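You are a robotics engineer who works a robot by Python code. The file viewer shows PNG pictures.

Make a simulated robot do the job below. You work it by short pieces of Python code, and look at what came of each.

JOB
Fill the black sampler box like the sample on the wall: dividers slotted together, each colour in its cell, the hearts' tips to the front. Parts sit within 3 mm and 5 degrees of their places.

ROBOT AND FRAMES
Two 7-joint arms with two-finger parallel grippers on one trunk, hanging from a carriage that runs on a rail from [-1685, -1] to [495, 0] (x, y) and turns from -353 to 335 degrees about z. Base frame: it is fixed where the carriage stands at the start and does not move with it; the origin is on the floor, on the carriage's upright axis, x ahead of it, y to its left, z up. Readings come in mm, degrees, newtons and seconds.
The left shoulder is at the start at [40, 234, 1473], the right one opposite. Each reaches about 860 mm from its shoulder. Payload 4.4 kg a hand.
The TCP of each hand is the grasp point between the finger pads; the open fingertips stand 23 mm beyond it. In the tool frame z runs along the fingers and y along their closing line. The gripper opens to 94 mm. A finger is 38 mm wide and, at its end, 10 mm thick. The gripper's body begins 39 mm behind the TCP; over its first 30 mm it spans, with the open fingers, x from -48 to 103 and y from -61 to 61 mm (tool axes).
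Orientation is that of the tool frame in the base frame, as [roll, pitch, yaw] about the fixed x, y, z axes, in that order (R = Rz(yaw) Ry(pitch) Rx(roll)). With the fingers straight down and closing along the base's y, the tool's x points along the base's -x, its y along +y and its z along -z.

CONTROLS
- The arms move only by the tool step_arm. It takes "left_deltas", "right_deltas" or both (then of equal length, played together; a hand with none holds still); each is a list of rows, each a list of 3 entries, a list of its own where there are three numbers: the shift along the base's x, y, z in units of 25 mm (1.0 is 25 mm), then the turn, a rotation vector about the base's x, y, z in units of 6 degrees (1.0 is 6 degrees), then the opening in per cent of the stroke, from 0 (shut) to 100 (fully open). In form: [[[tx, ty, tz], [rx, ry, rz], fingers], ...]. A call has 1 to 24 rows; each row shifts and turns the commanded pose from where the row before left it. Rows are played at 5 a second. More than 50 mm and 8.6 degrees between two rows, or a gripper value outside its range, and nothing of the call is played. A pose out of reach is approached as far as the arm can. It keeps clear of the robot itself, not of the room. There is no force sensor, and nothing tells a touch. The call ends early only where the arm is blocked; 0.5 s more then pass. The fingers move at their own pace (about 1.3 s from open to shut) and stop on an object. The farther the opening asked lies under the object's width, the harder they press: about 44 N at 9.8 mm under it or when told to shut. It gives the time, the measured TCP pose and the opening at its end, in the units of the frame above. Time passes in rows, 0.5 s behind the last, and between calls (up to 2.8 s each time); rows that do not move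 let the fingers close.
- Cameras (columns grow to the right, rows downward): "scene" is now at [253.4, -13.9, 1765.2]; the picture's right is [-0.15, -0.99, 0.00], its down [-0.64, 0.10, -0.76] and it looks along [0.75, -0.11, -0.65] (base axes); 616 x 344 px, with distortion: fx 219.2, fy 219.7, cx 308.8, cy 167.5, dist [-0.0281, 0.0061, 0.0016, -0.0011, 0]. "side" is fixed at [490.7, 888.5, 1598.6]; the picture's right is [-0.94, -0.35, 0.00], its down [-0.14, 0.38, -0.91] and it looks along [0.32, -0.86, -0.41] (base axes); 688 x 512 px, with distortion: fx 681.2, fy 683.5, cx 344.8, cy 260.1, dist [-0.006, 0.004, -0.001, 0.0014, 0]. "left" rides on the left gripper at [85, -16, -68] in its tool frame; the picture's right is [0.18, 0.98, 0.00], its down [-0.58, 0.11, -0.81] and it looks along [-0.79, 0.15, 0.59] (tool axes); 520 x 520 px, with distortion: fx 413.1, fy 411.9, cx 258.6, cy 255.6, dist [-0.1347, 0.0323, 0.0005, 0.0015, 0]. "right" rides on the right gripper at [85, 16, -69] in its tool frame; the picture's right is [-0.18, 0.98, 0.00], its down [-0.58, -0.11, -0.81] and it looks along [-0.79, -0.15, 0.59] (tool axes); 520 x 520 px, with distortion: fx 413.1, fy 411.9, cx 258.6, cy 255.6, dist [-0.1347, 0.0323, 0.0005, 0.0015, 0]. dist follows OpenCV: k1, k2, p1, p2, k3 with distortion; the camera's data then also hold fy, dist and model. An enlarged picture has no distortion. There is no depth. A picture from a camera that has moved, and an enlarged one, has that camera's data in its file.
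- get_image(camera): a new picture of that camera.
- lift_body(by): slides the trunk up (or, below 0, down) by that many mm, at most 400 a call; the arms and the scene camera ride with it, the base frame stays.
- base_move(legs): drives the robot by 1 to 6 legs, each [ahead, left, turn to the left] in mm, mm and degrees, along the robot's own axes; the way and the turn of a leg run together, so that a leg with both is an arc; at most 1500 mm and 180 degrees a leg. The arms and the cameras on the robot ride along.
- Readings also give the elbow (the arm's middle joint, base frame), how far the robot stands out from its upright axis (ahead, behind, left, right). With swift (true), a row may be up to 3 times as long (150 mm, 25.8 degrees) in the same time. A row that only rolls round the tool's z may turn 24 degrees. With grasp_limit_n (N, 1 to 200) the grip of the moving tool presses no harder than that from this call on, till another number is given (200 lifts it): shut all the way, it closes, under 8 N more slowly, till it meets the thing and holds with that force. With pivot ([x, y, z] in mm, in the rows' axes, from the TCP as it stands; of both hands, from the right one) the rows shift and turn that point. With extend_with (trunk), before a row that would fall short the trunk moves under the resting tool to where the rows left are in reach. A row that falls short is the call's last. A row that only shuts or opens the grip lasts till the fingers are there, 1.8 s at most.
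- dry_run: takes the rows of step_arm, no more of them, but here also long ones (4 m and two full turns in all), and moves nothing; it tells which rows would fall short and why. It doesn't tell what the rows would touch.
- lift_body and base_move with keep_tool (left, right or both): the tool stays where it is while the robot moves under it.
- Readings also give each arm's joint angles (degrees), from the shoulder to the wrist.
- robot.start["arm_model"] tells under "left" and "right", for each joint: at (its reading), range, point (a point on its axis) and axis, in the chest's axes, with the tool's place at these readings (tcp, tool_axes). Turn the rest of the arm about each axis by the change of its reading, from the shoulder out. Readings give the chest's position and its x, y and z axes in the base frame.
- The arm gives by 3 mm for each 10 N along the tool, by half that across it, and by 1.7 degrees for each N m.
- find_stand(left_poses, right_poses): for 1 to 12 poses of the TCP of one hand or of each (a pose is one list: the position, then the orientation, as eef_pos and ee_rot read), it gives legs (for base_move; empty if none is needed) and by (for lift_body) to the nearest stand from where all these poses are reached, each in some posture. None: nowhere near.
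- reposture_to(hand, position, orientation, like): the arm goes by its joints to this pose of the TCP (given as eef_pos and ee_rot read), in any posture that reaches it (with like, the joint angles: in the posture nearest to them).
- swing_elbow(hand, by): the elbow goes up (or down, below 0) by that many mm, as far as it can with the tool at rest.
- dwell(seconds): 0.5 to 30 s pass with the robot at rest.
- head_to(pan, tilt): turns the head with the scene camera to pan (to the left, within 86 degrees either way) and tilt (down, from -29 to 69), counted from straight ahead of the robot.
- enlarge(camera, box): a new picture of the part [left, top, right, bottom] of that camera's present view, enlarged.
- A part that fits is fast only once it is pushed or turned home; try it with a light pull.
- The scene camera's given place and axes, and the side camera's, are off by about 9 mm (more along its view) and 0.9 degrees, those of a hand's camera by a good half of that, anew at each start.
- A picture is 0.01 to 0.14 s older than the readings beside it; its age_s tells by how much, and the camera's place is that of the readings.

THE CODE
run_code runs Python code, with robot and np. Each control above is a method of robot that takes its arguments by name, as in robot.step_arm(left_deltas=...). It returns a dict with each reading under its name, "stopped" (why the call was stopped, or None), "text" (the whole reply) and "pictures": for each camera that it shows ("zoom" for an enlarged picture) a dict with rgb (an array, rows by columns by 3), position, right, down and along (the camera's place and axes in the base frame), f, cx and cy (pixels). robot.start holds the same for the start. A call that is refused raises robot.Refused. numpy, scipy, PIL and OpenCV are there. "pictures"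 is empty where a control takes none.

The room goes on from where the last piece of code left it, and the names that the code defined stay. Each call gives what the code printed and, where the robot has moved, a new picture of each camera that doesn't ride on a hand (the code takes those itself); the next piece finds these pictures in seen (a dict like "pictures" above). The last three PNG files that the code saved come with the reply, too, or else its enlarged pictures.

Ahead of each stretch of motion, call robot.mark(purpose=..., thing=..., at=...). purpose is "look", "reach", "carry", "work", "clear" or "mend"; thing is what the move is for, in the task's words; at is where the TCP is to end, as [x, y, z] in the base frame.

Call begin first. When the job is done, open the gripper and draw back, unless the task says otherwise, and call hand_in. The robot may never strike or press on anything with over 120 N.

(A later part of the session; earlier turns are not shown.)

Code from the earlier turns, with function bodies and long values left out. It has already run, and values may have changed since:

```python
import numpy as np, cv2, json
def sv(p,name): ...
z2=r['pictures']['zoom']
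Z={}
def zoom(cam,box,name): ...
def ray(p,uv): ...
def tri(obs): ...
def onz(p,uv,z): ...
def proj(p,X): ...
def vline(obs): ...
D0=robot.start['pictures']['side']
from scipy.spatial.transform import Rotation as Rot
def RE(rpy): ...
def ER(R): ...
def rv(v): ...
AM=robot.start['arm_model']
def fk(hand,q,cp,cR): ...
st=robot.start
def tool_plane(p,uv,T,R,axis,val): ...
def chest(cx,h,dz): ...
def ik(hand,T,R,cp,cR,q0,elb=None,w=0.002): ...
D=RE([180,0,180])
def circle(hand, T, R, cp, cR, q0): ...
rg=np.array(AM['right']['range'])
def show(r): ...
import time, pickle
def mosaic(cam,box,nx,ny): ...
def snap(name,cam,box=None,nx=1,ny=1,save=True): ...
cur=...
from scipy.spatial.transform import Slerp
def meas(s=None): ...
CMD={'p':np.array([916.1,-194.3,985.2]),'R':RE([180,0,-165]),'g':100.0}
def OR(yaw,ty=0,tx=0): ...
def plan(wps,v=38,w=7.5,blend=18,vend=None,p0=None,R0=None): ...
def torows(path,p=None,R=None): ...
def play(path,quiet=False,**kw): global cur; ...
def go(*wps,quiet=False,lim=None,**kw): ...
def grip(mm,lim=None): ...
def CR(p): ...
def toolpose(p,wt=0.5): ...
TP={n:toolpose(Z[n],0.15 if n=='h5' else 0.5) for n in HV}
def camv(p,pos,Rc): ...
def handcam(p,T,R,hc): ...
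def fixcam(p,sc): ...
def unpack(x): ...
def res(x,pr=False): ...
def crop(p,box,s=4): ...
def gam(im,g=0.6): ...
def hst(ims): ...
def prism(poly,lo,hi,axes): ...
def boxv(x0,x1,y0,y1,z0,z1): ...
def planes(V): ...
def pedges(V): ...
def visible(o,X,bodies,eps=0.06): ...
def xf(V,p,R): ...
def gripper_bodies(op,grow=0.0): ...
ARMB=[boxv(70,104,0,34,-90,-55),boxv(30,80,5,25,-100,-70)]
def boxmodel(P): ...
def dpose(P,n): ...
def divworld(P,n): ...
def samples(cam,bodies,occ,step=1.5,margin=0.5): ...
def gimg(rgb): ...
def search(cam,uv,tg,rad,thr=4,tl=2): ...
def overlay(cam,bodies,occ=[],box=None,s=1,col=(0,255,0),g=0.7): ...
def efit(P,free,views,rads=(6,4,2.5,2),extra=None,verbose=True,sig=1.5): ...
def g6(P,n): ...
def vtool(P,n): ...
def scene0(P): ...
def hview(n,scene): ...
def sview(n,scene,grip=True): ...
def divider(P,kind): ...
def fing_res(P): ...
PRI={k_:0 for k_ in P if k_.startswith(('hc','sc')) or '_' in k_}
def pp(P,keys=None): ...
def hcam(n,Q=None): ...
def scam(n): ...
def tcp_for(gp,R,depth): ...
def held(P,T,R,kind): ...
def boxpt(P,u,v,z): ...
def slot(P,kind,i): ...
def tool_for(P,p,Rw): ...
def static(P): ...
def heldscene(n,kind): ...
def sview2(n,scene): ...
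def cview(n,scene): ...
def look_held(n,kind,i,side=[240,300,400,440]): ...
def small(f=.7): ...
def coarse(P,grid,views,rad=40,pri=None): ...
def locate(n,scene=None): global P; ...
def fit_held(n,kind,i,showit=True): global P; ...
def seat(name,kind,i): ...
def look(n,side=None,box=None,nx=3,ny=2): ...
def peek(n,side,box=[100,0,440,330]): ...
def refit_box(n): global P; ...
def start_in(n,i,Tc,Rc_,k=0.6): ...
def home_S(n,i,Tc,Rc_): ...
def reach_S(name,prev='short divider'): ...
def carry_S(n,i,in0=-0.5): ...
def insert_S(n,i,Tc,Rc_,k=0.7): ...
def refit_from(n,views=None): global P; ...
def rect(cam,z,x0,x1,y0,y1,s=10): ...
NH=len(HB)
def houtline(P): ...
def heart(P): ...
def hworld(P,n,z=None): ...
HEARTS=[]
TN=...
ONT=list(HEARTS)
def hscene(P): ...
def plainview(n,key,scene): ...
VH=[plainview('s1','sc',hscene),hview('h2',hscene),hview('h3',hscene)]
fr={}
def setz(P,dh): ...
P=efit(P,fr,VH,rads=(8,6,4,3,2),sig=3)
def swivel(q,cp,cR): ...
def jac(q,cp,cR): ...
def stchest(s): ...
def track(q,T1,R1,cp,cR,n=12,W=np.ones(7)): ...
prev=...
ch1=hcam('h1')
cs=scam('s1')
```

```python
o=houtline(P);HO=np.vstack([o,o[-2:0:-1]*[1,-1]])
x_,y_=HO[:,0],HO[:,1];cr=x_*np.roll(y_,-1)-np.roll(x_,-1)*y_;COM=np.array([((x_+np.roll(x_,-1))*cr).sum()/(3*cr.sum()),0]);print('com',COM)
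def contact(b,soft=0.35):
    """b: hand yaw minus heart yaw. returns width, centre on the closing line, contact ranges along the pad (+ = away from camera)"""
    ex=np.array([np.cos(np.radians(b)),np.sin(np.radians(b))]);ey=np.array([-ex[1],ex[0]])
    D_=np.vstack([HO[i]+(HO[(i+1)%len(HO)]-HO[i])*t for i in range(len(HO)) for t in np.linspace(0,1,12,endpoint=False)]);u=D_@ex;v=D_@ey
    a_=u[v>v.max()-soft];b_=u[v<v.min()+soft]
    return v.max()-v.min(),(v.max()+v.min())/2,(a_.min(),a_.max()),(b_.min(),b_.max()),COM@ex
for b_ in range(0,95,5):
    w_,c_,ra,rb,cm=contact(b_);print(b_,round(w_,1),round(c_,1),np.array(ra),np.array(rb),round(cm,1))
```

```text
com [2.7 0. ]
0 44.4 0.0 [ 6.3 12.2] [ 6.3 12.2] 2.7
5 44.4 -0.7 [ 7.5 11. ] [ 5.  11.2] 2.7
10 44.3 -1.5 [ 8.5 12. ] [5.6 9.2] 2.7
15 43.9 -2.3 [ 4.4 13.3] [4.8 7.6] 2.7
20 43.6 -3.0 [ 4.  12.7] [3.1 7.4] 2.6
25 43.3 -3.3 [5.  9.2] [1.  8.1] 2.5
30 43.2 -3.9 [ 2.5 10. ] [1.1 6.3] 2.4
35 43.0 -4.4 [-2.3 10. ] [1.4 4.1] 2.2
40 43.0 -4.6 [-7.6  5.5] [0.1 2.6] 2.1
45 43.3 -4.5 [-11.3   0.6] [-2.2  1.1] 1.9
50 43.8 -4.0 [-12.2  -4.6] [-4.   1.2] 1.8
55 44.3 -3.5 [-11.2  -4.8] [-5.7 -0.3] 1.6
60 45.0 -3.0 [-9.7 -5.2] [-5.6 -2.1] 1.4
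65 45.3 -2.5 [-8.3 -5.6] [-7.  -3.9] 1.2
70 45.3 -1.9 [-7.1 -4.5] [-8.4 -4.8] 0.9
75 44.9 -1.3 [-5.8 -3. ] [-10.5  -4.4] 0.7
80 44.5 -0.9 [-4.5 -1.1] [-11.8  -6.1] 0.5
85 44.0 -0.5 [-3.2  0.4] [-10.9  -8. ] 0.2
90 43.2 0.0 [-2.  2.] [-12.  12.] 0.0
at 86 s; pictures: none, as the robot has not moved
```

```python
SAMPLE=['TKBKV','KVTBK','BTVTB']
CELL={'T1':(0,0),'T4':(2,1),'T2':(1,2),'T3':(2,3),'K1':(0,1),'K3':(1,0),'K2':(0,3),'K4':(1,4),'B1':(0,2),'B2':(1,3),'B3':(2,4),'B4':(2,0),'V1':(1,1),'V2':(0,4),'V3':(2,2)}
assert all(SAMPLE[r_][c_]==n[0] for n,(r_,c_) in CELL.items()) and len(set(CELL.values()))==15
def cellpos(P,rc): return boxpt(P,(1-rc[0])*P['px'],(2-rc[1])*P['py'],P['z0']+P['H_h'])
def grasp(n,yaw,tilt=0,du=0,depth=6.0):
    """TCP pose; du: contact lies this far beyond the finger's middle (away from the camera)"""
    w_,c_,ra,rb,cm=contact(yaw-P[n+'_a']);u=(sum(ra)+sum(rb))/4
    Rz_=rv([0,0,yaw]);R=Rz_@rv([0,-tilt,0])@D
    cpnt=np.array([P[n+'_x'],P[n+'_y'],P['H_z']+P['H_h']])+Rz_@np.array([u,c_,0])
    return cpnt-R@np.array([-du,0,23-depth]),R,w_
def place_from(n,T,R,lift):
    Rr=rv([0,0,P['byaw']-P[n+'_a']]);hp=np.array([P[n+'_x'],P[n+'_y'],P['H_z']+P['H_h']])
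    return cellpos(P,CELL[n])+[0,0,lift]+Rr@(T-hp),Rr@R
def room(X):
    """distance of points to walls, frame and sample board"""
    X=np.atleast_2d(X)
    def bd(lo,hi): return np.linalg.norm(np.maximum(np.maximum(np.array(lo)-X,X-np.array(hi)),0),axis=1)
    return np.min([1134-X[:,0],X[:,1]+548,bd([-200,-700,0],[775,-531,2100]),bd([770,-700,0],[845,-512,2100]),bd([1018,-325,1165],[1200,-8,1400])],0)
def hand_clear(T,R,op=54):
    V=np.vstack(gripper_bodies(op)[:8]+ARMB);return min(room(xf(V,T,R)).min(),room(T-162*R[:,2])[0]-56,room(T-100*R[:,2])[0]-43)
def poly_gap(A,B):
    def d(A,B):
        e_=np.roll(B,-1,0)-B;t=np.clip(((A[:,None]-B)*e_).sum(2)/(e_**2).sum(1),0,1);return np.linalg.norm(A[:,None]-B-t[...,None]*e_,axis=2).min()
    inside=any(cv2.pointPolygonTest(B.astype(np.float32),tuple(map(float,a_)),False)>0 for a_ in A) or any(cv2.pointPolygonTest(A.astype(np.float32),tuple(map(float,b_)),False)>0 for b_ in B)
    return -1 if inside else min(d(A,B),d(B,A))
def hpoly(n): return HO@rv([0,0,P[n+'_a']])[:2,:2].T+[P[n+'_x'],P[n+'_y']]
def nb_clear(n,T,R,op,others):
    g=99
    for s_ in (1,-1):
        F=xf(np.array([[-19.5,s_*op/2,20],[19.5,s_*op/2,20],[19.5,s_*(op/2+12),20],[-19.5,s_*(op/2+12),20]]),T,R)[:,:2]
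        for m_ in others:
            if m_!=n and abs(P[m_+'_x']-P[n+'_x'])+abs(P[m_+'_y']-P[n+'_y'])<150: g=min(g,poly_gap(F,hpoly(m_)))
    return g
GR={'K3':(0,0,0),'T4':(0,0,0),'K1':(-10,0,0),'V1':(-10,0,0),'T1':(0,7,8),'B4':(0,0,0),'K4':(5,0,0),'K2':(0,0,0),'B3':(0,0,0),'B1':(0,7,8),'T2':(-5,0,0),'T3':(5,0,0),'V2':(0,0,0),'B2':(8,10,8),'V3':(-85,9,6)}
left=list(GR);SEQ=[]
for n,g in GR.items():
    T,R,w_=grasp(n,*g);Tp,Rp=place_from(n,T,R,10);SEQ+=[(n,T,R),(n+'p',Tp,Rp)]
    print(n,T,round(w_,1),'walls',round(hand_clear(T,R),1),'neigh',round(nb_clear(n,T,R,w_+7,left),1),'place',Tp,round(ER(Rp)[2]-180)%360);left.remove(n)
def arm_clear(ps): return min(room(ps[3])[0]-82,room((ps[3]+ps[5])/2)[0]-52,room((ps[3]+ps[1])/2)[0]-65)
def set_swivel(q,cp,cR,target):
    T,R,_,_=jac(q,cp,cR)
    for it in range(60):
        s0=swivel(q,cp,cR)
        if abs(s0-target)<0.3: break
        nv=np.linalg.svd(jac(q,cp,cR)[2])[2][-1];g=(swivel(q+nv*0.1,cp,cR)-s0)/0.1
        q=track(q+nv*np.clip((target-s0)/g,-6,6),T,R,cp,cR,n=1)
    return q
def simulate(seq,cx,h,dz,sw,verbose=False):
    cp,cR=chest(cx,h,dz);q=track(np.array(cur['right_joint angles']),np.array([898,-183,925.]),OR(0),cp,cR);q=set_swivel(q,cp,cR,sw);out=[]
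    for n,T,R in seq:
        q=track(q,T+[0,0,30],R,cp,cR,n=8);ps=jac(q,cp,cR)[3];out.append(np.r_[q,arm_clear(ps),ps[3]])
        if verbose: print(n,out[-1],round(swivel(q,cp,cR)))
    out=np.array(out);return out
for cx,h,dz in [(417,15,-126),(490,15,-60),(440,30,-90),(400,30,-140),(420,45,-90),(380,45,-140),(380,60,-110)]:
    for sw in (25,10,-5):
        o=simulate(SEQ,cx,h,dz,sw);print(cx,h,dz,sw,'qmin',o[:,:7].min(0),'qmax',o[:,:7].max(0),'clear',round(o[:,7].min()),'elb z',round(o[:,10].min()))
```

```text
K3 [ 840.  -312.4  888.8] 44.4 walls 143.6 neigh -1 place [909.   -0.6 905. ] 7
T4 [ 902.  -318.6  888.8] 43.6 walls 106.8 neigh 5.6 place [855.3 -51.8 905. ] 340
K1 [ 969.5 -316.6  888.8] 44.3 walls 68.1 neigh -1 place [960.7 -52.9 905. ] 3
V1 [1031.3 -323.8  888.8] 44.3 walls 46.7 neigh 0.5 place [908.5 -52.6 905. ] 3
T1 [1085.5 -311.6  887.7] 44.3 walls 5.7 neigh -1 place [950.9  -0.3 903.9] 356
B4 [ 903.7 -383.7  888.8] 44.3 walls 85.1 neigh 7.8 place [857.2  -0.2 905. ] 349
K4 [ 834.  -370.5  888.8] 43.0 walls 85.5 neigh 29.3 place [ 904.1 -207.1  905. ] 325
K2 [ 965.4 -373.5  888.8] 43.6 walls 78.8 neigh 2.0 place [ 958.9 -156.7  905. ] 340
B3 [1031.5 -385.   888.8] 44.3 walls 46.5 neigh 3.4 place [ 855.5 -208.3  905. ] 3
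B1 [1074.6 -370.9  887.7] 43.2 walls 16.7 neigh 15.8 place [945.9 -93.3 903.9] 316
T2 [1034.1 -448.2  888.8] 44.4 walls 43.8 neigh 20.1 place [ 908.2 -104.7  905. ] 352
T3 [ 957.7 -434.4  888.8] 43.1 walls 57.6 neigh 35.2 place [ 849.7 -152.4  905. ] 318
V2 [ 876.2 -450.1  888.8] 43.5 walls 13.3 neigh 35.2 place [ 951.6 -203.6  905. ] 313
B2 [1091.  -446.6  887.1] 44.1 walls 1.0 neigh 99 place [ 900.2 -151.3  903.3] 264
V3 [ 799.5 -463.7  887.6] 43.1 walls 6.0 neigh 99 place [846.2 -98.8 903.8] 329
417 15 -126 25 qmin [ -19.8    2.8  -23.1   53.3   -5.6 -118.6  -12.2] qmax [ 29.6  43.9  32.2 117.2  45.7 -77.4 109.4] clear -33 elb z 981
417 15 -126 10 qmin [ -12.   -11.3  -13.    53.3  -25.2 -117.4  -19.2] qmax [ 29.8  34.1  43.4 117.2  30.7 -82.   90.4] clear 38 elb z 974
417 15 -126 -5 qmin [  -5.3  -25.2   -2.4   53.3  -40.8 -117.5  -27.3] qmax [ 32.3  26.9  54.6 117.2  14.7 -84.9  75.6] clear 73 elb z 974
490 15 -60 25 qmin [ -31.5   -0.5  -24.3   64.   -10.4 -108.5   -7.8] qmax [ 14.2  42.3  31.  118.4  44.8 -71.2 108.6] clear -42 elb z 1039
490 15 -60 10 qmin [ -25.5  -16.9  -14.6   64.   -26.5 -105.7  -16.1] qmax [ 14.9  33.2  43.5 118.4  32.7 -77.4  90.2] clear 33 elb z 1039
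490 15 -60 -5 qmin [ -19.   -31.1   -4.5   64.   -38.7 -105.   -25.4] qmax [ 17.3  24.9  55.6 118.4  19.8 -81.6  75.6] clear 73 elb z 1041
440 30 -90 25 qmin [ -38.8   -0.5   -5.1   65.5   -8.9 -113.3  -10.1] qmax [  5.9  46.5  51.5 124.3  46.5 -74.  104.5] clear -7 elb z 1009
440 30 -90 10 qmin [ -28.6  -16.2    4.5   65.5  -26.4 -111.1  -19.4] qmax [  8.8  37.5  64.6 124.3  33.1 -81.4  84. ] clear 54 elb z 1009
440 30 -90 -5 qmin [ -18.3  -27.5   14.9   65.5  -38.2 -110.6  -28.9] qmax [ 14.5  30.5  76.3 124.3  19.8 -85.8  69.4] clear 83 elb z 1010
400 30 -140 25 qmin [ -33.3    4.6   -5.5   62.3   -3.6 -122.   -10.6] qmax [ 13.3  50.3  53.5 125.9  47.4 -79.  107.7] clear -10 elb z 961
400 30 -140 10 qmin [ -21.9   -9.7    4.3   62.3  -25.6 -120.4  -19.7] qmax [ 15.7  41.2  65.3 125.9  32.4 -86.1  84.8] clear 53 elb z 959
400 30 -140 -5 qmin [ -10.8  -22.3   14.6   62.3  -40.9 -120.5  -29.5] qmax [ 21.5  33.9  76.1 125.9  16.4 -90.2  68.6] clear 81 elb z 959
420 45 -90 25 qmin [ -43.2   -8.5   17.5   63.8  -11.7 -111.2  -17.5] qmax [ -1.   41.5  73.4 128.6  45.7 -75.   93.4] clear 47 elb z 1009
420 45 -90 10 qmin [ -30.3  -19.6   27.    63.8  -26.1 -111.1  -25.9] qmax [  7.1  36.2  87.2 128.6  32.7 -81.6  74.9] clear 75 elb z 1009
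420 45 -90 -5 qmin [ -18.   -31.1   38.4   63.8  -36.3 -110.2  -34.9] qmax [ 21.   32.6  99.2 128.6  19.8 -85.8  60.7] clear 87 elb z 1011
380 45 -140 25 qmin [ -40.8    0.1   16.6   61.    -6.9 -121.1  -17. ] qmax [  4.5  47.6  75.3 130.8  46.3 -79.7  97.5] clear 42 elb z 959
380 45 -140 10 qmin [ -26.7  -11.    25.5   61.   -26.  -120.3  -25.4] qmax [  9.9  42.1  87.8 130.8  32.1 -86.2  76.2] clear 71 elb z 960
380 45 -140 -5 qmin [ -13.4  -22.5   35.9   61.   -39.7 -120.5  -34.7] qmax [ 23.8  38.3  98.6 130.8  16.6 -90.2  60.4] clear 95 elb z 959
380 60 -110 25 qmin [ -42.4  -10.7   41.5   52.6  -11.  -114.6  -28.1] qmax [ -2.2  39.6  96.8 131.1  43.7 -76.4  83.5] clear 74 elb z 989
380 60 -110 10 qmin [ -30.   -19.7   51.1   52.6  -25.5 -114.8  -34.9] qmax [ 13.3  38.4 110.7 131.1  30.1 -81.4  65.3] clear 79 elb z 989
380 60 -110 -5 qmin [ -18.2  -24.5   62.5   52.6  -36.8 -114.7  -42.7] qmax [ 28.9  38.5 122.7 131.1  15.6 -84.5  50. ] clear 70 elb z 990
at 86 s; pictures: none, as the robot has not moved
```

```python
from functools import lru_cache
_contact=contact
@lru_cache(None)
def _cc(b): return _contact(b)
def contact(b): return _cc(round(float(b)*2)/2)
def best_grasp(n,others,yaws=range(-95,41,5)):
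    best=None
    for yaw in yaws:
        py_=yaw-P[n+'_a']
        if not -100<=py_<=40: continue
        w_,c_,ra,rb,cm=contact(py_);u=(sum(ra)+sum(rb))/4;span=max(ra[1],rb[1])-u,u-min(ra[0],rb[0]);mis=max(0,max(ra[0],rb[0])-min(ra[1],rb[1]))
        for du in (0,-5,5,-9,9):
            if du+span[0]>16 or -du+span[1]>16: continue
            for tilt in (0,4,6,8,10,12,14):
                T,R,w_=grasp(n,yaw,tilt,du);wc=hand_clear(T,R,w_+7)
                if wc>=8: break
            else: continue
            nc=nb_clear(n,T,R,w_+6.5,others)
            cost=tilt*(1+du/19)*0.6+abs(u-cm)*0.25+mis*0.8+abs(yaw+10)*0.04+abs(py_)*0.01+abs(du)*0.08-min(nc,6)*1.2
            if best is None or cost<best[0]: best=(cost,yaw,tilt,du,nc,wc,u-cm)
    return best
t0=time.time();left=list(HEARTS);ORDER=[];GR={}
pref=['T4','K3','K1','V1','T1','B4','K4','K2','B3','B1','T3','T2','V2','B2','V3']
while left:
    for n in pref:
        if n not in left: continue
        b_=best_grasp(n,left)
        if b_ and b_[4]>=3: break
    ORDER.append(n);GR[n]=b_[1:4];left.remove(n);print(n,'yaw,tilt,du',b_[1:4],'neigh,wall,com',np.array(b_[4:]),'place yaw',round(b_[1]-P[n+'_a']))
print(time.time()-t0)
```

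```text
T4 yaw,tilt,du (-5, 0, 0) neigh,wall,com [  5.6 107.3   3.3] place yaw -25
K3 yaw,tilt,du (-45, 0, 5) neigh,wall,com [  8.3 150.6  -1. ] place yaw -38
K1 yaw,tilt,du (-50, 0, 5) neigh,wall,com [10.  70.8  0.2] place yaw -37
V1 yaw,tilt,du (-35, 0, 9) neigh,wall,com [ 7.5 55.5  3.7] place yaw -21
T1 yaw,tilt,du (-35, 8, 9) neigh,wall,com [ 6.6  8.5 -1.5] place yaw -39
B4 yaw,tilt,du (-25, 0, 0) neigh,wall,com [12.5 84.5  0.9] place yaw -35
K4 yaw,tilt,du (5, 0, 0) neigh,wall,com [29.6 85.5  1. ] place yaw -35
K2 yaw,tilt,du (-35, 0, 5) neigh,wall,com [ 7.5 82.7 -7.1] place yaw -54
B3 yaw,tilt,du (-40, 0, 5) neigh,wall,com [10.1 54.9 -0.5] place yaw -37
B1 yaw,tilt,du (0, 4, 5) neigh,wall,com [15.3 10.2 -4.4] place yaw -43
T3 yaw,tilt,du (10, 0, 0) neigh,wall,com [20.8 57.9  0.2] place yaw -36
T2 yaw,tilt,du (-35, 0, 0) neigh,wall,com [ 9.7 46.2 -0.5] place yaw -37
V2 yaw,tilt,du (10, 0, 0) neigh,wall,com [45.  16.1  0.2] place yaw -36
B2 yaw,tilt,du (35, 8, 9) neigh,wall,com [99.   8.5 -7.2] place yaw -68
V3 yaw,tilt,du (-95, 6, 9) neigh,wall,com [99.   9.5 -2.3] place yaw -41
8.990854501724243
at 86 s; pictures: none, as the robot has not moved
```

```python
for n,oth in [('T3',['K2','T2','V2','B3','B1','B2']),('B3',['K2','T2','T3','B1','B2']),('K2',['T2','V2','T3','B2','B1']),('K2',['V2','B2','T2']),('V1',['B3','K2','B1','T1']),('T1',['B1','B3','V1']),('V2',['T3','V3']),('K3',['T4','K4','B4']),('T4',['K1','B4','K2','K4'])]:
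    print(n,oth,np.round(best_grasp(n,oth),1))
for yaw,tilt,du in [(13.3,10,4),(13.3,12,4),(20,10,8),(25,8,9),(35,8,9)]:
    T,R,w_=grasp('B2',yaw,tilt,du);print(yaw,tilt,du,T,round(hand_clear(T,R,51),1),np.round(np.hstack(contact(yaw-P['B2_a'])),1))
def mkseq(order):
    S=[]
    for n in order:
        T,R,w_=grasp(n,*GR[n]);Tp,Rp=place_from(n,T,R,10);S+=[(n,T,R),(n+'p',Tp,Rp)]
    return S
SEQ=mkseq(ORDER)
for cx,h,dz in [(470,25,-60),(450,30,-66),(417,30,-80),(417,38,-66),(417,45,-66)]:
    for sw in (40,30,20):
        o=simulate(SEQ,cx,h,dz,sw);print(cx,h,dz,sw,'qmin',o[:,:7].min(0),'qmax',o[:,:7].max(0),'clear',round(o[:,7].min()),SEQ[o[:,7].argmin()][0])
```

```text
T3 ['K2', 'T2', 'V2', 'B3', 'B1', 'B2'] [-3.  40.   0.   9.   6.1 33.7  5.8]
B3 ['K2', 'T2', 'T3', 'B1', 'B2'] [ -5.1 -40.    0.    5.    6.3  54.9  -0.5]
K2 ['T2', 'V2', 'T3', 'B2', 'B1'] [-4.  40.   0.   0.   6.7 79.2  4. ]
K2 ['V2', 'B2', 'T2'] [ -6.4 -15.    0.    0.   45.6  79.6   1.2]
V1 ['B3', 'K2', 'B1', 'T1'] [ -4.3 -35.    0.    9.    7.5  55.5   3.7]
T1 ['B1', 'B3', 'V1'] [  6.2 -35.    8.    9.    2.8   8.5  -1.5]
V2 ['T3', 'V3'] [-6.  10.   0.   0.  41.7 16.1  0.2]
K3 ['T4', 'K4', 'B4'] [ -4.8 -45.    0.    5.    8.3 150.6  -1. ]
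T4 ['K1', 'B4', 'K2', 'K4'] [ -5.4  -5.    0.    0.    5.6 107.3   3.3]
13.3 10 4 [1089.7 -447.9  887.8] 1.3 [ 43.2  -0.  -12.   12.   -2.    2.    0. ]
13.3 12 4 [1089.1 -448.1  887.6] 3.8 [ 43.2  -0.  -12.   12.   -2.    2.    0. ]
20 10 8 [1080.8 -451.4  887.1] 9.5 [ 44.2   0.6 -10.7  -7.5  -3.7  -0.2   0.3]
25 8 9 [1080.4 -452.7  887.4] 8.1 [ 44.6   1.  -11.2  -5.9  -4.9  -1.7   0.5]
35 8 9 [1080.9 -454.7  887.4] 8.5 [45.3  2.1 -8.2 -4.6 -7.4 -4.7  1. ]
470 25 -60 40 qmin [ -47.6    2.7  -20.9   63.2   -2.6 -105.7  -31.5] qmax [  6.5  57.5  32.9 121.5  67.8 -61.3 109.2] clear -82 V2
470 25 -60 30 qmin [ -40.7   -4.7  -10.5   63.2  -10.3 -105.6  -34.7] qmax [  6.7  51.7  42.1 121.5  59.3 -67.8  95. ] clear -49 V2
470 25 -60 20 qmin [ -35.3  -13.2   -1.5   63.2  -18.  -105.7  -38.9] qmax [  9.   45.8  51.1 121.5  50.6 -73.3  80.9] clear -6 V2
450 30 -66 40 qmin [ -51.     2.7  -13.5   61.4   -2.6 -106.8  -33.6] qmax [  5.6  57.9  39.3 121.9  69.1 -62.2 108.1] clear -68 V2
450 30 -66 30 qmin [ -43.2   -5.    -3.3   61.4  -10.3 -106.7  -36.9] qmax [  5.2  51.9  48.7 121.9  59.9 -68.4  93.2] clear -33 V2
450 30 -66 20 qmin [ -35.9  -14.     5.6   61.4  -18.  -106.8  -41. ] qmax [  7.9  46.2  58.  121.9  50.7 -74.   78.7] clear 10 V2
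417 30 -80 40 qmin [ -46.     5.4  -13.5   54.3    0.5 -108.8  -37.4] qmax [ 10.3  57.2  40.  119.8  67.2 -65.6 108.5] clear -63 V2
417 30 -80 30 qmin [ -38.1   -2.2   -3.    54.3   -7.6 -109.3  -40.2] qmax [ 10.2  52.3  49.  119.8  58.  -70.7  93.7] clear -28 V2
417 30 -80 20 qmin [ -31.1  -10.8    6.2   54.3  -15.7 -109.2  -43.7] qmax [ 13.   47.5  57.8 119.8  48.9 -75.2  79.6] clear 13 V2
417 38 -66 40 qmin [ -52.2    2.2    0.1   54.5   -2.8 -106.7  -40. ] qmax [  4.   55.6  49.6 121.2  69.  -63.4 103.5] clear -35 V2
417 38 -66 30 qmin [ -44.3   -6.5    9.7   54.5  -10.5 -106.7  -42.8] qmax [  5.1  50.7  59.4 121.2  59.4 -68.8  88.5] clear -1 V2
417 38 -66 20 qmin [ -36.7  -15.    18.2   54.5  -18.  -106.8  -46.3] qmax [  7.1  46.4  68.6 121.2  50.3 -73.5  74.8] clear 37 V2
417 45 -66 40 qmin [ -55.8   -2.6   12.4   55.2   -5.  -106.9  -42.6] qmax [ -0.1  51.4  59.3 124.1  69.  -63.8  97.8] clear -9 V2
417 45 -66 30 qmin [ -47.7  -11.1   21.3   55.2  -12.3 -106.7  -45.5] qmax [  2.4  47.2  69.6 124.1  59.6 -69.2  83.3] clear 25 V2
417 45 -66 20 qmin [ -39.9  -19.1   29.4   55.2  -19.4 -106.8  -48.9] qmax [  5.8  43.6  79.1 124.1  50.7 -73.8  70. ] clear 52 B2
at 86 s; pictures: none, as the robot has not moved
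```

```python
ORDER=['T4','K3','K1','V1','T1','B4','K4','B3','B1','K2','T3','T2','B2','V2','V3']
left=list(ORDER)
GR['V2']=(-43.6,0,0);GR['B2']=(22,9,8);GR['V3']=(-92,8,7)
for n in ORDER:
    if n in('B3','K2','B1','T3'): GR[n]=best_grasp(n,left,range(-95,15,3))[1:4]
    T,R,w_=grasp(n,*GR[n]);print(n,GR[n],'neigh',round(nb_clear(n,T,R,w_+6.5,left),1),'wall',round(hand_clear(T,R,w_+7),1),'b',round(GR[n][0]-P[n+'_a']));left.remove(n)
SEQ=mkseq(ORDER)
cp,cR=stchest(cur);q=np.array(cur['right_joint angles']);T,R=meas()
for h in (30,35,40,45):
    q2=q.copy()
    for hh in np.linspace(15,h,8): q2=track(q2,T+[0,0,55],R,*chest(417,hh,-71),n=2)
    ps=jac(q2,*chest(417,h,-71))[3];print('turn to',h,'swivel',round(swivel(q2,*chest(417,h,-71))),q2,ps[3],round(arm_clear(ps)))
for cx,h,dz in [(417,35,-71),(417,42,-71)]:
    for sw in (35,28,20):
        o=simulate(SEQ,cx,h,dz,sw);print(cx,h,dz,sw,'qmin',o[:,:7].min(0),'qmax',o[:,:7].max(0));print('   clear',o[::2,7].round().astype(int),'j2',o[1::2,1].round().astype(int))
```

```text
T4 (-5, 0, 0) neigh 5.6 wall 107.3 b -25
K3 (-45, 0, 5) neigh 8.3 wall 150.6 b -38
K1 (-50, 0, 5) neigh 10.0 wall 70.8 b -37
V1 (-35, 0, 9) neigh 7.5 wall 55.5 b -21
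T1 (-35, 8, 9) neigh 6.6 wall 8.5 b -39
B4 (-25, 0, 0) neigh 12.5 wall 84.5 b -35
K4 (5, 0, 0) neigh 29.6 wall 85.5 b -35
B3 (-38, 0, 5) neigh 8.8 wall 53.9 b -35
B1 (1, 4, 5) neigh 15.4 wall 9.3 b -42
K2 (-26, 0, 9) neigh 5.9 wall 83.8 b -45
T3 (10, 0, 0) neigh 20.8 wall 57.9 b -36
T2 (-35, 0, 0) neigh 9.7 wall 46.2 b -37
B2 (22, 9, 8) neigh 99 wall 8.3 b -81
V2 (-43.6, 0, 0) neigh 18.6 wall 11.1 b -90
V3 (-92, 8, 7) neigh 99 wall 9.3 b -38
turn to 30 swivel 66 [-11.5  47.8 -10.3 112.6  43.  -87.2  53.6] [ 687.8 -430.5 1146.8] 18
turn to 35 swivel 73 [-21.2  50.4  -3.4 114.9  44.6 -83.3  56.5] [ 701.7 -437.6 1168.1] 11
turn to 40 swivel 79 [-31.8  51.4   4.3 116.8  45.7 -79.2  58.7] [ 714.2 -440.8 1190.1] 8
turn to 45 swivel 85 [-42.3  50.4  12.2 118.3  46.4 -75.5  60.1] [ 723.1 -439.7 1210.2] 4
417 35 -71 35 qmin [ -43.9   -0.3   -0.3   57.3   -5.5 -108.   -26.4] qmax [  6.4  51.5  50.2 120.8  58.1 -67.4 105.2]
   clear [ 67 128 144 123  93  62   8  81  53  52  -1  41  13   9  59] j2 [ 4  0  7  8  3  0 18 13 14 17 14 16  9 17 17]
417 35 -71 28 qmin [ -39.4   -6.4    6.5   57.3  -11.  -107.7  -29.1] qmax [  6.9  47.9  56.9 120.8  51.7 -71.   95.3]
   clear [ 94 161 167 131  96  91  39 101  71  83  21  52  27  44  88] j2 [-2 -5  2  3 -2 -6 12  6  8 10  7  8  1  9  8]
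417 35 -71 20 qmin [ -34.2  -13.3   13.6   57.3  -17.2 -107.7  -32.5] qmax [  8.7  44.2  64.2 120.8  44.5 -74.6  84.9]
   clear [127 199 182 131  97 110  76 116  84 111  42  65  43  60 111] j2 [ -8 -11  -3  -3  -8 -13   5  -1   1   4  -1   1  -7   2  -3]
417 42 -71 35 qmin [ -47.5   -4.5   11.5   58.8   -7.6 -107.7  -28.6] qmax [  2.4  48.3  60.2 123.9  58.4 -67.8 100.7]
   clear [ 90 155 164 129  95  87  36  97  65  74  19  50  24  36  81] j2 [-1 -3  5  5  1 -4 12  6 11 13  8 12  4 13 10]
417 42 -71 28 qmin [ -42.6  -10.5   18.    58.8  -12.9 -107.7  -31.4] qmax [  3.9  45.2  67.2 123.9  52.  -71.5  91.1]
   clear [118 188 178 131  97 105  67 110  83 104  39  60  38  54 102] j2 [ -6  -8   0  -1  -4 -10   7   0   5   7   1   5  -3   6   0]
417 42 -71 20 qmin [ -36.8  -17.1   24.2   58.8  -18.7 -107.7  -34.8] qmax [  6.2  42.   74.8 123.9  45.  -75.1  80.9]
   clear [150 213 184 131  98 120 103 124  84 121  52  73  55  69 123] j2 [-12 -13  -5  -6 -10 -17   1  -5  -1   1  -6  -2 -10   0  -9]
at 86 s; pictures: none, as the robot has not moved
```

```python
robot.mark(purpose='clear',thing='short divider',at=[898.6,-181.3,944])
grip(12)
cur=robot.lift_body(by=55);show(cur);assert cur['stopped'] is None
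cp,cR=stchest(cur);q=np.array(cur['right_joint angles']);T,R=meas()
for s0 in (20,15,12,8):
    q1=set_swivel(q,cp,cR,s0);e1=jac(q1,cp,cR)[3][3];q2=q1.copy()
    for hh in np.linspace(15,35,8): q2=track(q2,T,R,*chest(417,hh,cp[2]-1474.3),n=2)
    print(s0,q1,'by',round(e1[2]-jac(q,cp,cR)[3][3][2],1),'after turn',round(swivel(q2,*chest(417,35,cp[2]-1474.3))))
    if s0==12: by=e1[2]-jac(q,cp,cR)[3][3][2]
robot.mark(purpose='reach',thing='hearts (right elbow kept off the door)',at=[float(x) for x in T])
cur=robot.swing_elbow(hand='right',by=float(by));show(cur);print(cur['text'][-200:])
print('swivel',swivel(np.array(cur['right_joint angles']),*stchest(cur)))
```

```text
t87.2 n1 cmd [ 898.6 -181.3  888.9] err [-0.3 -1.1 -0.6] [0.17, -0.01, -0.15] open 12.2 elb [651.2, -397.1, 1050.1] chest z 1347.7
{'t': 88.5, 'stopped': None, 'right_eef_pos': [899.1, -181.5, 942.7], 'right_ee_rot': [179.9, -0.2, 179.7], 'right_opening': 12.2, 'right_elbow': [652.4, -396.2, 1102.7], 'right_joint angles': [10.6, 36.5, -26.9, 103.0, 37.5, -94.6, 44.6]}
20 [   4.3   15.5   -3.4  103.    16.5 -106.    22.3] by -59.0 after turn 32
15 [   4.2   11.8   -0.   103.    12.5 -107.    18.1] by -64.2 after turn 26
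12 [   4.2    9.6    2.   103.    10.1 -107.5   15.5] by -66.7 after turn 23
8 [   4.4    6.7    4.7  103.     6.8 -108.    12.1] by -69.1 after turn 18
{'t': 89.7, 'stopped': None, 'right_eef_pos': [897.8, -183.0, 943.0], 'right_ee_rot': [179.6, -0.3, 179.9], 'right_opening': 12.2, 'right_elbow': [591.5, -282.6, 1039.1], 'right_joint angles': [4.2, 13.0, -1.0, 103.1, 14.1, -106.8, 19.4]}
1.5, 15.1]
stands out: [468.0, 94.0, 463.0, 378.0]
chest position: [416.5, 1.4, 1402.4]
chest axes: [[0.9656, 0.26, 0.0], [-0.26, 0.9656, 0.0005], [0.0001, -0.0004, 1.0]]
head pan, tilt: [-35.0, 63.9]
swivel 16.53973134842654
at 90 s; pictures: scene, side
```

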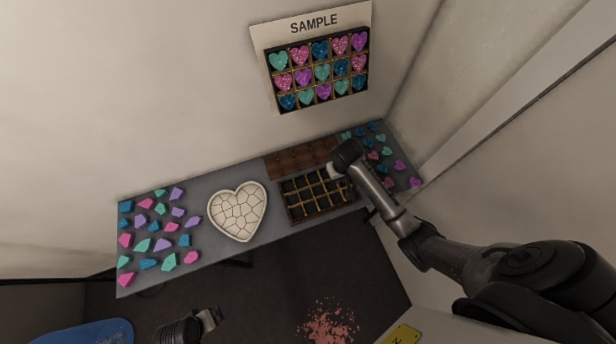

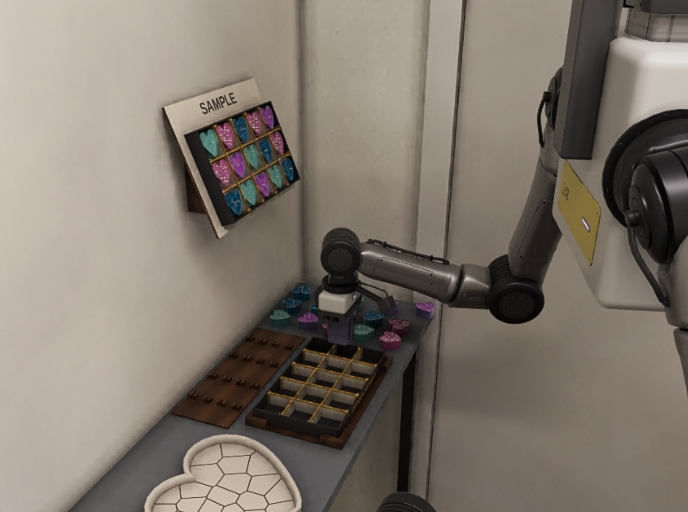

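```python
cur=robot.base_move(legs=[[0,0,20]],keep_tool='right');print(cur['text'])
print('swivel',swivel(np.array(cur['right_joint angles']),*stchest(cur)))
cur=robot.head_to(pan=-65,tilt=60)
T,R=meas();CMD.update(p=T.copy(),R=R.copy())
p=robot.get_image(camera='scene')['pictures']['scene']
print(proj(p,np.array([[985,30,880],[985,-240,880],[815,30,880],[815,-240,880.],[1130,-480,870],[770,-490,870]])))
```

```text
t: 93.1
left_eef_pos: [481.2, 412.3, 882.9]
left_ee_rot: [-179.8, -0.1, -145.1]
left_opening: 94.1
left_joint angles: [-15.9, 25.1, -9.7, 112.7, 21.0, -91.4, 17.5]
left_elbow: [173.5, 304.1, 1066.1]
right_eef_pos: [897.9, -182.5, 944.3]
right_ee_rot: [179.9, -0.1, 179.8]
right_opening: 12.2
right_joint angles: [-15.0, 16.2, 21.2, 114.6, 21.0, -104.8, 23.6]
right_elbow: [593.9, -299.4, 1049.6]
trunk travel left (down, up): [-700.0, 70.0]
robot x, y, heading: [418.3, -0.4, 35.1]
stands out: [339.0, 94.0, 462.0, 482.0]
chest position: [416.0, -0.2, 1403.5]
chest axes: [[0.818, 0.5752, 0.0], [-0.5752, 0.818, -0.0001], [0.0, 0.0001, 1.0]]
head pan, tilt: [-35.0, 63.9]
swivel 28.30783998057951
[[266.7 193.3]
 [325.7 163.6]
 [286.5 231.9]
 [349.1 196.5]
 [351.9 120.8]
 [404.8 178. ]]
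at 94 s; pictures: scene, side
```

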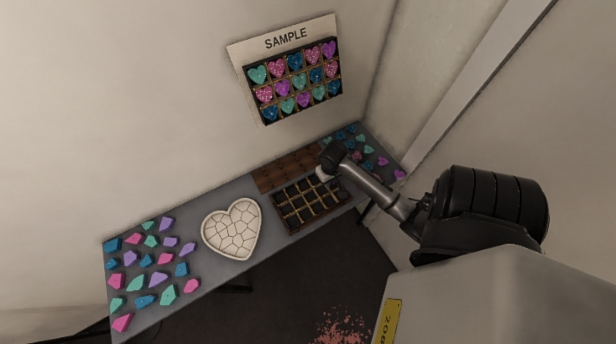

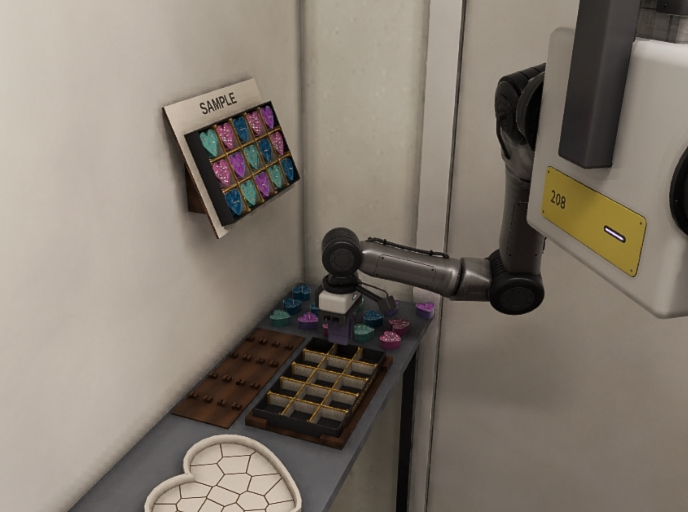

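```python
CB=[255,150,365,245]
snap('h29','right',save=False);snap('h29s','side',[240,300,400,440],2,2,save=False);snap('h29c','scene',CB,1,2,save=False)
snap('smp','scene',[238,30,348,132],1,2,save=False);snap('smps','side',[175,95,305,230],2,2,save=False)
locate('h29');T,R=vtool(P,'h29');print('tool',T,T-CMD['p'],np.round(ER(R),2).tolist())
g_=np.arange(-0.6,0.61,0.04);P=coarse(P,{'cc3':g_,'cc4':g_},[cview('h29',static)])
for j_ in range(6): PRI['cc%d'%j_]=P['cc%d'%j_]
P=efit(P,{'cc%d'%j_:3 if j_<3 else .3 for j_ in range(6)},[cview('h29',static)],rads=(5,3,2),sig=3)
for j_ in range(6): PRI['cc%d'%j_]=P['cc%d'%j_]
refit_from('h29')
for d,(kind,i) in {'L2':('L',0),'L1':('L',1),'S2':('S',0),'S1':('S',1),'S4':('S',2),'S3':('S',3)}.items(): print(d,np.round(dpose(P,d)[0]-slot(P,kind,i)[0],2).tolist())
sv(hst([cv2.resize(Z['smp']['rgb'],None,fx=1.2,fy=1.2,interpolation=cv2.INTER_CUBIC),cv2.resize(Z['h29c']['rgb'],None,fx=1.2,fy=1.2,interpolation=cv2.INTER_CUBIC)]),'t.png')
```

```text
h29 (1134, 1706, 3) 1219.6
h29s (1021, 1274, 3) 4973.5
h29c (611, 616, 3) 1224.5
smp (635, 620, 3) 1218.8
smps (1027, 1195, 3) 5197.7
tool [ 897.8 -183.3  943.1] [-0.1 -0.8 -1.2] [179.87, 0.01, 179.61]
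n/med [(1551, 0.18)]
n/med [(1832, 0.2), (1554, 0.17)]
{'bx': -0.05, 'by': 0.19, 'byaw': 0.04, 'L2x': 0.02, 'L2y': 0.06, 'L2z': -0.06, 'L2a': 0.04, 'L1x': -0.04, 'L1y': 0.06, 'L1z': 0.02, 'L1a': 0.04, 'S2x': -0.06, 'S2y': 0.12, 'S2z': 0.04, 'S2a': -0.01, 'S1x': -0.12, 'S1y': 0.23, 'S1z': 0.12, 'S1a': -0.02, 'S4x': -0.04, 'S4y': 0.24, 'S4z': 0.15, 'S4a': -0.02, 'S3x': 0.11, 'S3y': 0.01, 'S3z': -0.08, 'S3a': 0.02}
L2 [0.19, -0.31, -0.19]
L1 [0.09, -0.3, -0.22]
S2 [-0.4, 0.01, -0.13]
S1 [-0.5, -0.08, -0.14]
S4 [0.06, 0.08, -0.16]
S3 [0.11, -0.17, -0.08]
at 94 s; pictures: t.png
```

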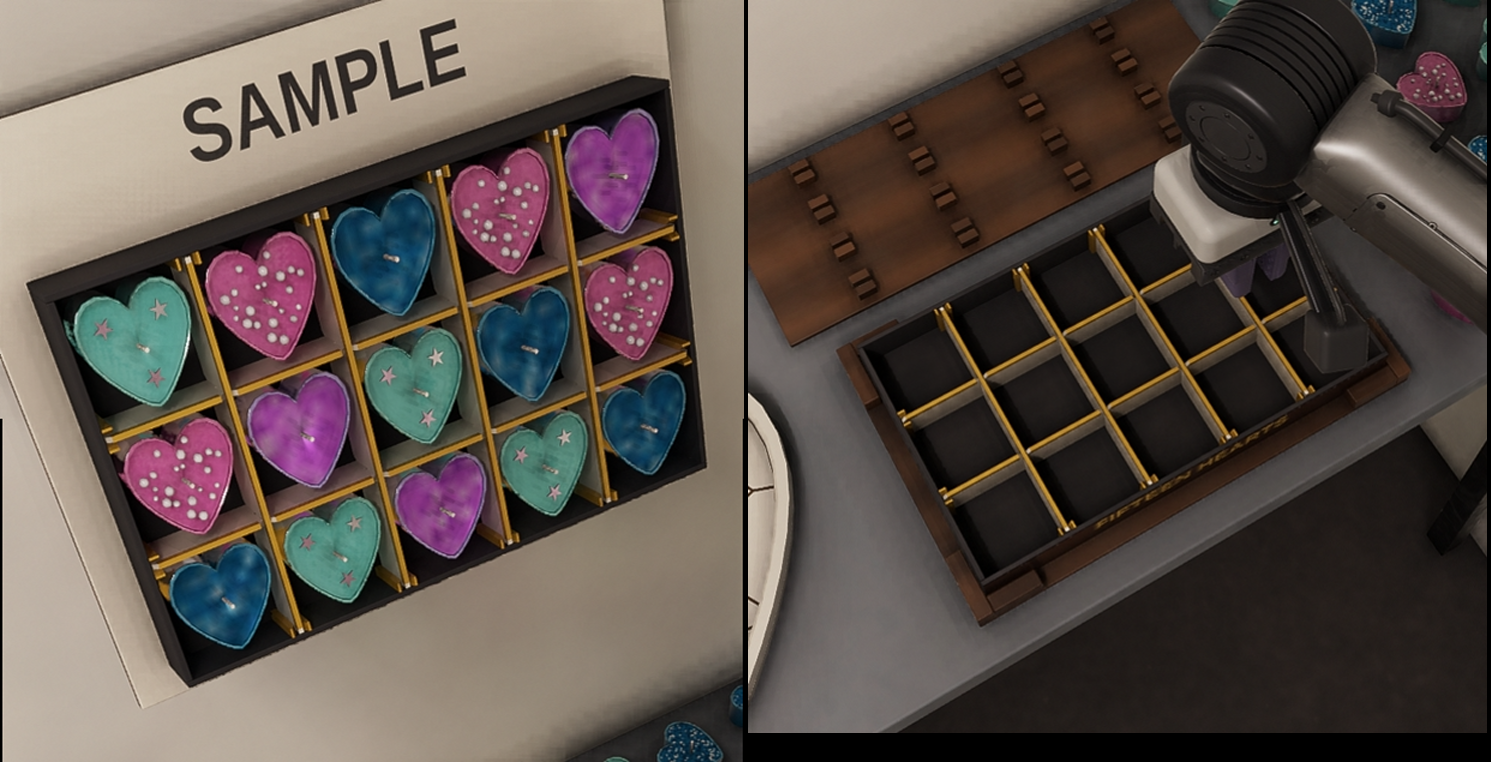

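```python
sm=Z['smp'];K_=np.array([[sm['f'],0,sm['cx']],[0,sm['f'],sm['cy']],[0,0,1]])
hx,hy=P['hx']+2.5,P['hy']+2.5
X3=np.array([boxpt(P,hx,hy,882),boxpt(P,hx,-hy,882),boxpt(P,-hx,-hy,882),boxpt(P,-hx,hy,882)])
ok,rvec,tvec=cv2.solvePnP(X3,np.array([(28,284),(668,82),(706,468),(192,686)],float)/1.2,K_,None,flags=cv2.SOLVEPNP_IPPE)
Rc=cv2.Rodrigues(rvec)[0].T;vc=camv(sm,-Rc@tvec[:,0],Rc);print(vc['position'])
Q=dict(P);Q.update({'m_%d'%i:0. for i in range(6)});Q.update(m_x=0.,m_y=0.,m_z=0.)
def smview(Q):
    d=g6(Q,'m_');c_=np.array([900,-105,880.]);Rr=rv(d[3:]);cam=camv(sm,c_+Rr@(vc['position']-c_)+d[:3],Rr@Rc)
    return cam,static(Q)+[(xf(V,cellpos(Q,rc)+[Q['m_x'],Q['m_y'],Q['m_z']],np.eye(3)),u) for rc in CELL.values() for V,u in heart(Q)],[]
Q=efit(Q,{'m_%d'%i:8 if i<3 else 3 for i in range(6)},[lambda Q:(smview(Q)[0],static(Q),[V for V,u in smview(Q)[1][-30:]])],rads=(6,4,3,2),sig=2)
Q=coarse(Q,{'m_x':np.arange(-4,4,.2),'m_y':np.arange(-3,3,.2)},[smview])
Q=efit(Q,{**{'m_%d'%i:8 if i<3 else 3 for i in range(6)},'m_x':3,'m_y':3,'m_z':0.5},[smview],rads=(3,2),sig=2);pp(Q,['m_x','m_y','m_z'])
sv(overlay(*smview(Q),s=1.5),'t.png')
```

```text
[-493.3 -951.2 -317.4]
n/med [0]
n/med [0]
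m_x -4.00(3.00), m_y -3.00(3.00), m_z 0.00(0.50)
at 94 s; pictures: t.png
```

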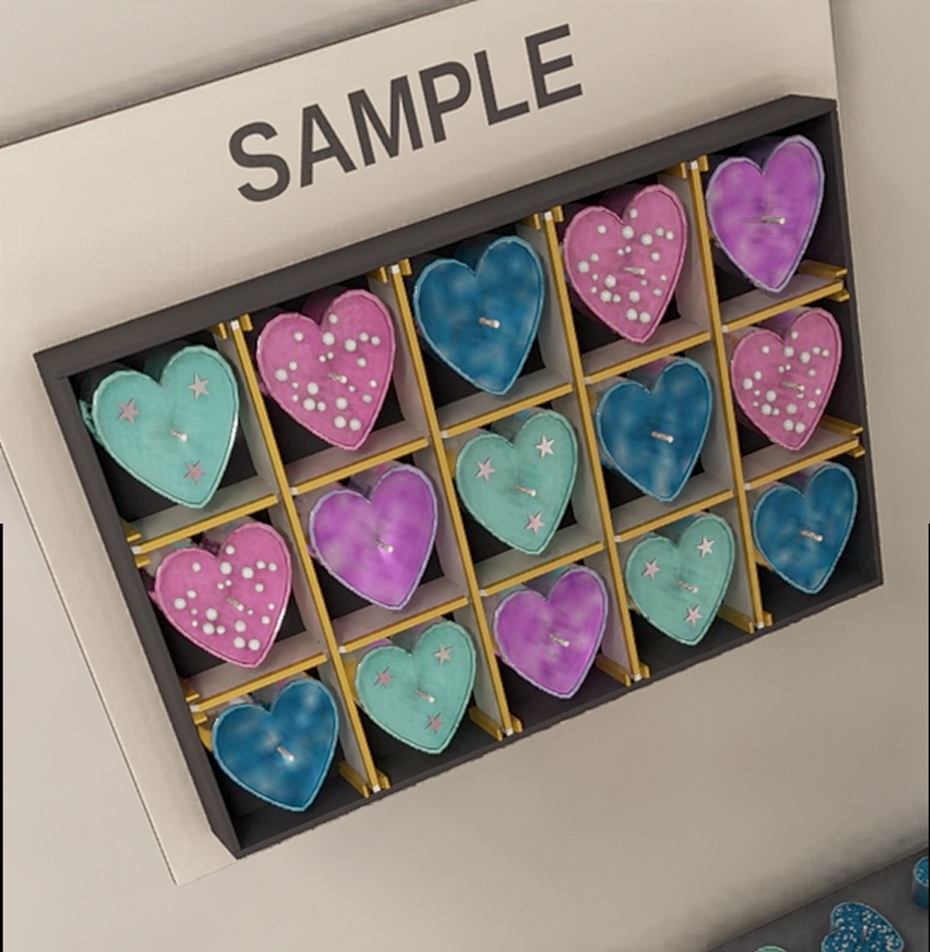

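```python
cr_={(.5,1.5):(288,492),(.5,.5):(441,434),(.5,-.5):(583,380),(.5,-1.5):(720,328),(-.5,1.5):(337,650),(-.5,.5):(479,591),(-.5,-.5):(615,539),(-.5,-1.5):(745,488)}
c_=np.array([900,-105,880.])
X3=np.array([boxpt(P,a_*52,b_*52,881.8) for a_,b_ in cr_])-c_
ok,rvec,tvec=cv2.solvePnP(X3,np.array(list(cr_.values()),float)/1.5,K_,None,flags=cv2.SOLVEPNP_SQPNP)
Rc=cv2.Rodrigues(rvec)[0].T;vc=camv(sm,c_-Rc@tvec[:,0],Rc);print(vc['position'])
Q=dict(P);Q.update({'m_%d'%i:0. for i in range(6)});Q.update(m_x=0.,m_y=0.,m_z=0.)
Q=efit(Q,{'m_%d'%i:8 if i<3 else 3 for i in range(6)},[lambda Q:(smview(Q)[0],static(Q),[V for V,u in smview(Q)[1][-30:]])],rads=(6,4,3,2),sig=2)
Q=coarse(Q,{'m_x':np.arange(-4,4,.2),'m_y':np.arange(-3,3,.2)},[smview])
Q=efit(Q,{**{'m_%d'%i:8 if i<3 else 3 for i in range(6)},'m_x':3,'m_y':3,'m_z':0.5},[smview],rads=(3,2),sig=2);pp(Q,['m_x','m_y','m_z'])
sv(overlay(*smview(Q),box=(20,150,400,580),s=1.8),'t.png')
```

```text
[1098.7  120.7 1448.5]
n/med [(1735, 0.23)]
n/med [(2686, 0.22)]
m_x -0.14(0.13), m_y -0.06(0.14), m_z 0.05(0.33)
at 94 s; pictures: t.png
```

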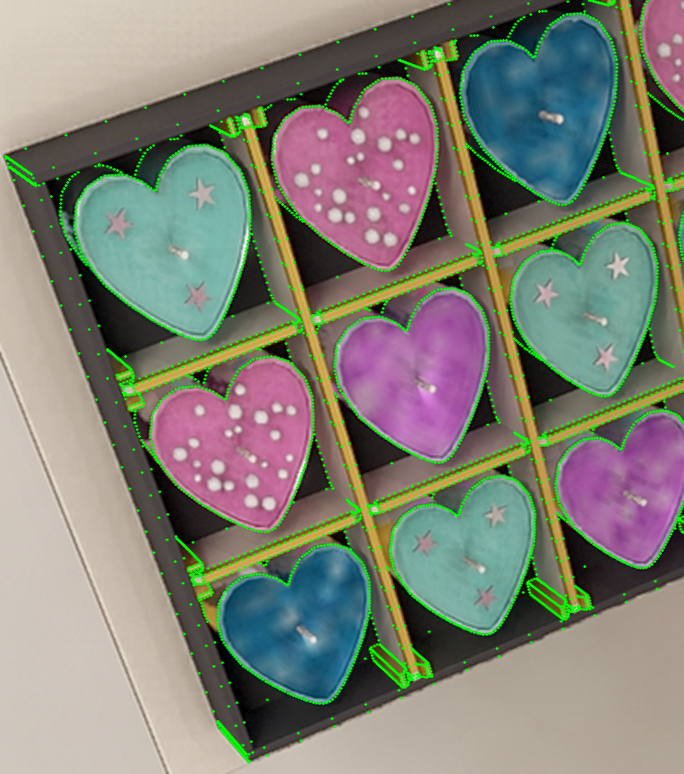

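```python
DEPTH=5.5;INBOX=[]
def check(path,lim=12,hl=4,verbose=True):
    cp,cR=stchest(cur);q=np.array(cur['right_joint angles']);ac=[];hc_=[];qs=[]
    for p,R,g in path:
        q=track(q,p,R,cp,cR,n=1);ac.append(arm_clear(jac(q,cp,cR)[3]));hc_.append(hand_clear(p,R,54));qs.append(q)
    qs=np.array(qs);mg=min((qs-rg[:,0]).min(),(rg[:,1]-qs).min())
    if verbose: print(f'clear arm {min(ac):.0f} hand {min(hc_):.0f} joint margin {mg:.0f} elbow->',jac(q,cp,cR)[3][3])
    assert min(ac)>lim and min(hc_)>hl and mg>2
def gos(*wps,**kw):
    pth=plan(list(wps),**kw);check(pth);play(pth)
def near(names,p,r=110): return [n for n in names if np.hypot(P[n+'_x']-p[0],P[n+'_y']-p[1])<r]
def hset(names): return lambda P:sum([hworld(P,n) for n in names],[])
def sidebox(p,w=58,h=43):
    u,v=proj(D0,p)[0];return [int(u-w),int(v-h),int(u+w),int(v+h)]
def panel(ims,h=380,name='t.png'): sv(hst([cv2.resize(x,None,fx=h/x.shape[0],fy=h/x.shape[0],interpolation=cv2.INTER_AREA) for x in ims]),name)
def initview(v):
    tp=toolpose(Z[v],0.4);cm=Z[v].setdefault('cmd',CMD['p'].copy());TP[v]=(0.5*cm+0.5*tp[0],tp[1])
    fr={v+'_%d'%j_:0.8 if j_<3 else 0.1 for j_ in range(6)}
    for k_ in fr: P[k_]=0.;PRI[k_]=0
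    return fr
def qsnap(*a,**k):
    import io,contextlib
    with contextlib.redirect_stdout(io.StringIO()): return snap(*a,save=False,**k)
def reach_H(n,prev=None):
    T,R,w_=grasp(n,*GR[n],depth=DEPTH);p0=CMD['p'].copy();R0_=CMD['R']
    robot.mark(purpose='reach',thing={'T':'teal','K':'pink','B':'blue','V':'purple'}[n[0]]+' heart',at=[float(x) for x in T])
    wp=[];d=(T-p0)*[1,1,0];d/=np.linalg.norm(d)
    if p0[2]<925: wp+=[(np.r_[p0[:2],p0[2]+14],R0_,None,18),(np.r_[p0[:2]+d[:2]*12,930],R0_,None,25)]
    wp+=[(T+[0,0,40]-d*12,R,w_+7),(T+[0,0,19],R,None,15)]
    gos(*wp,w=8)
    return see_H(n)
def see_H(n):
    global P
    v='a'+n;qsnap(v,'right');qsnap(v+'s','side',sidebox(np.array([P[n+'_x'],P[n+'_y'],875])));fr=initview(v)
    nb=near(ONT,CMD['p']);old=np.array([P[n+'_x'],P[n+'_y'],P[n+'_a']])
    g_=np.arange(-3,3.01,0.25);P=coarse(P,{v+'_0':g_,v+'_1':g_,v+'_2':np.arange(-2,2.01,.25)},[hview(v,hset([n]))],rad=50)
    for m_ in nb: fr.update({m_+'_x':.6,m_+'_y':1.0,m_+'_a':1.5})
    VV=[hview(v,hset(nb)),sview2(v,hset(nb))]
    P=efit(P,fr,VV,rads=(8,5,3,2),sig=3)
    T,R=vtool(P,v);print(n,'moved by fit',np.array([P[n+'_x'],P[n+'_y'],P[n+'_a']])-old,'tool vs cmd',T-CMD['p'],np.degrees(Rot.from_matrix(R@CMD['R'].T).as_rotvec()))
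    panel([overlay(*V(P)) for V in VV],name='t0.png')
    return T-CMD['p']
off=reach_H('T4')
```

```text
clear arm 96 hand 78 joint margin 11 elbow-> [ 576.  -352.9 1076. ]
t97.0 n7 cmd [ 901.2 -318.7  908.3] err [ 0.1  0.9 -1.5] [0.2, -0.02, -0.3] open 50.2 elb [575.3, -353.2, 1075.5] chest z 1403.5
n/med [(303, 0.29), (403, 0.25)]
T4 moved by fit [ 0.1 -0.   0.2] tool vs cmd [-0.9  1.4 -0.7] [ 0.2 -0.1 -0.3]
at 97 s; pictures: scene, side, t0.png
```

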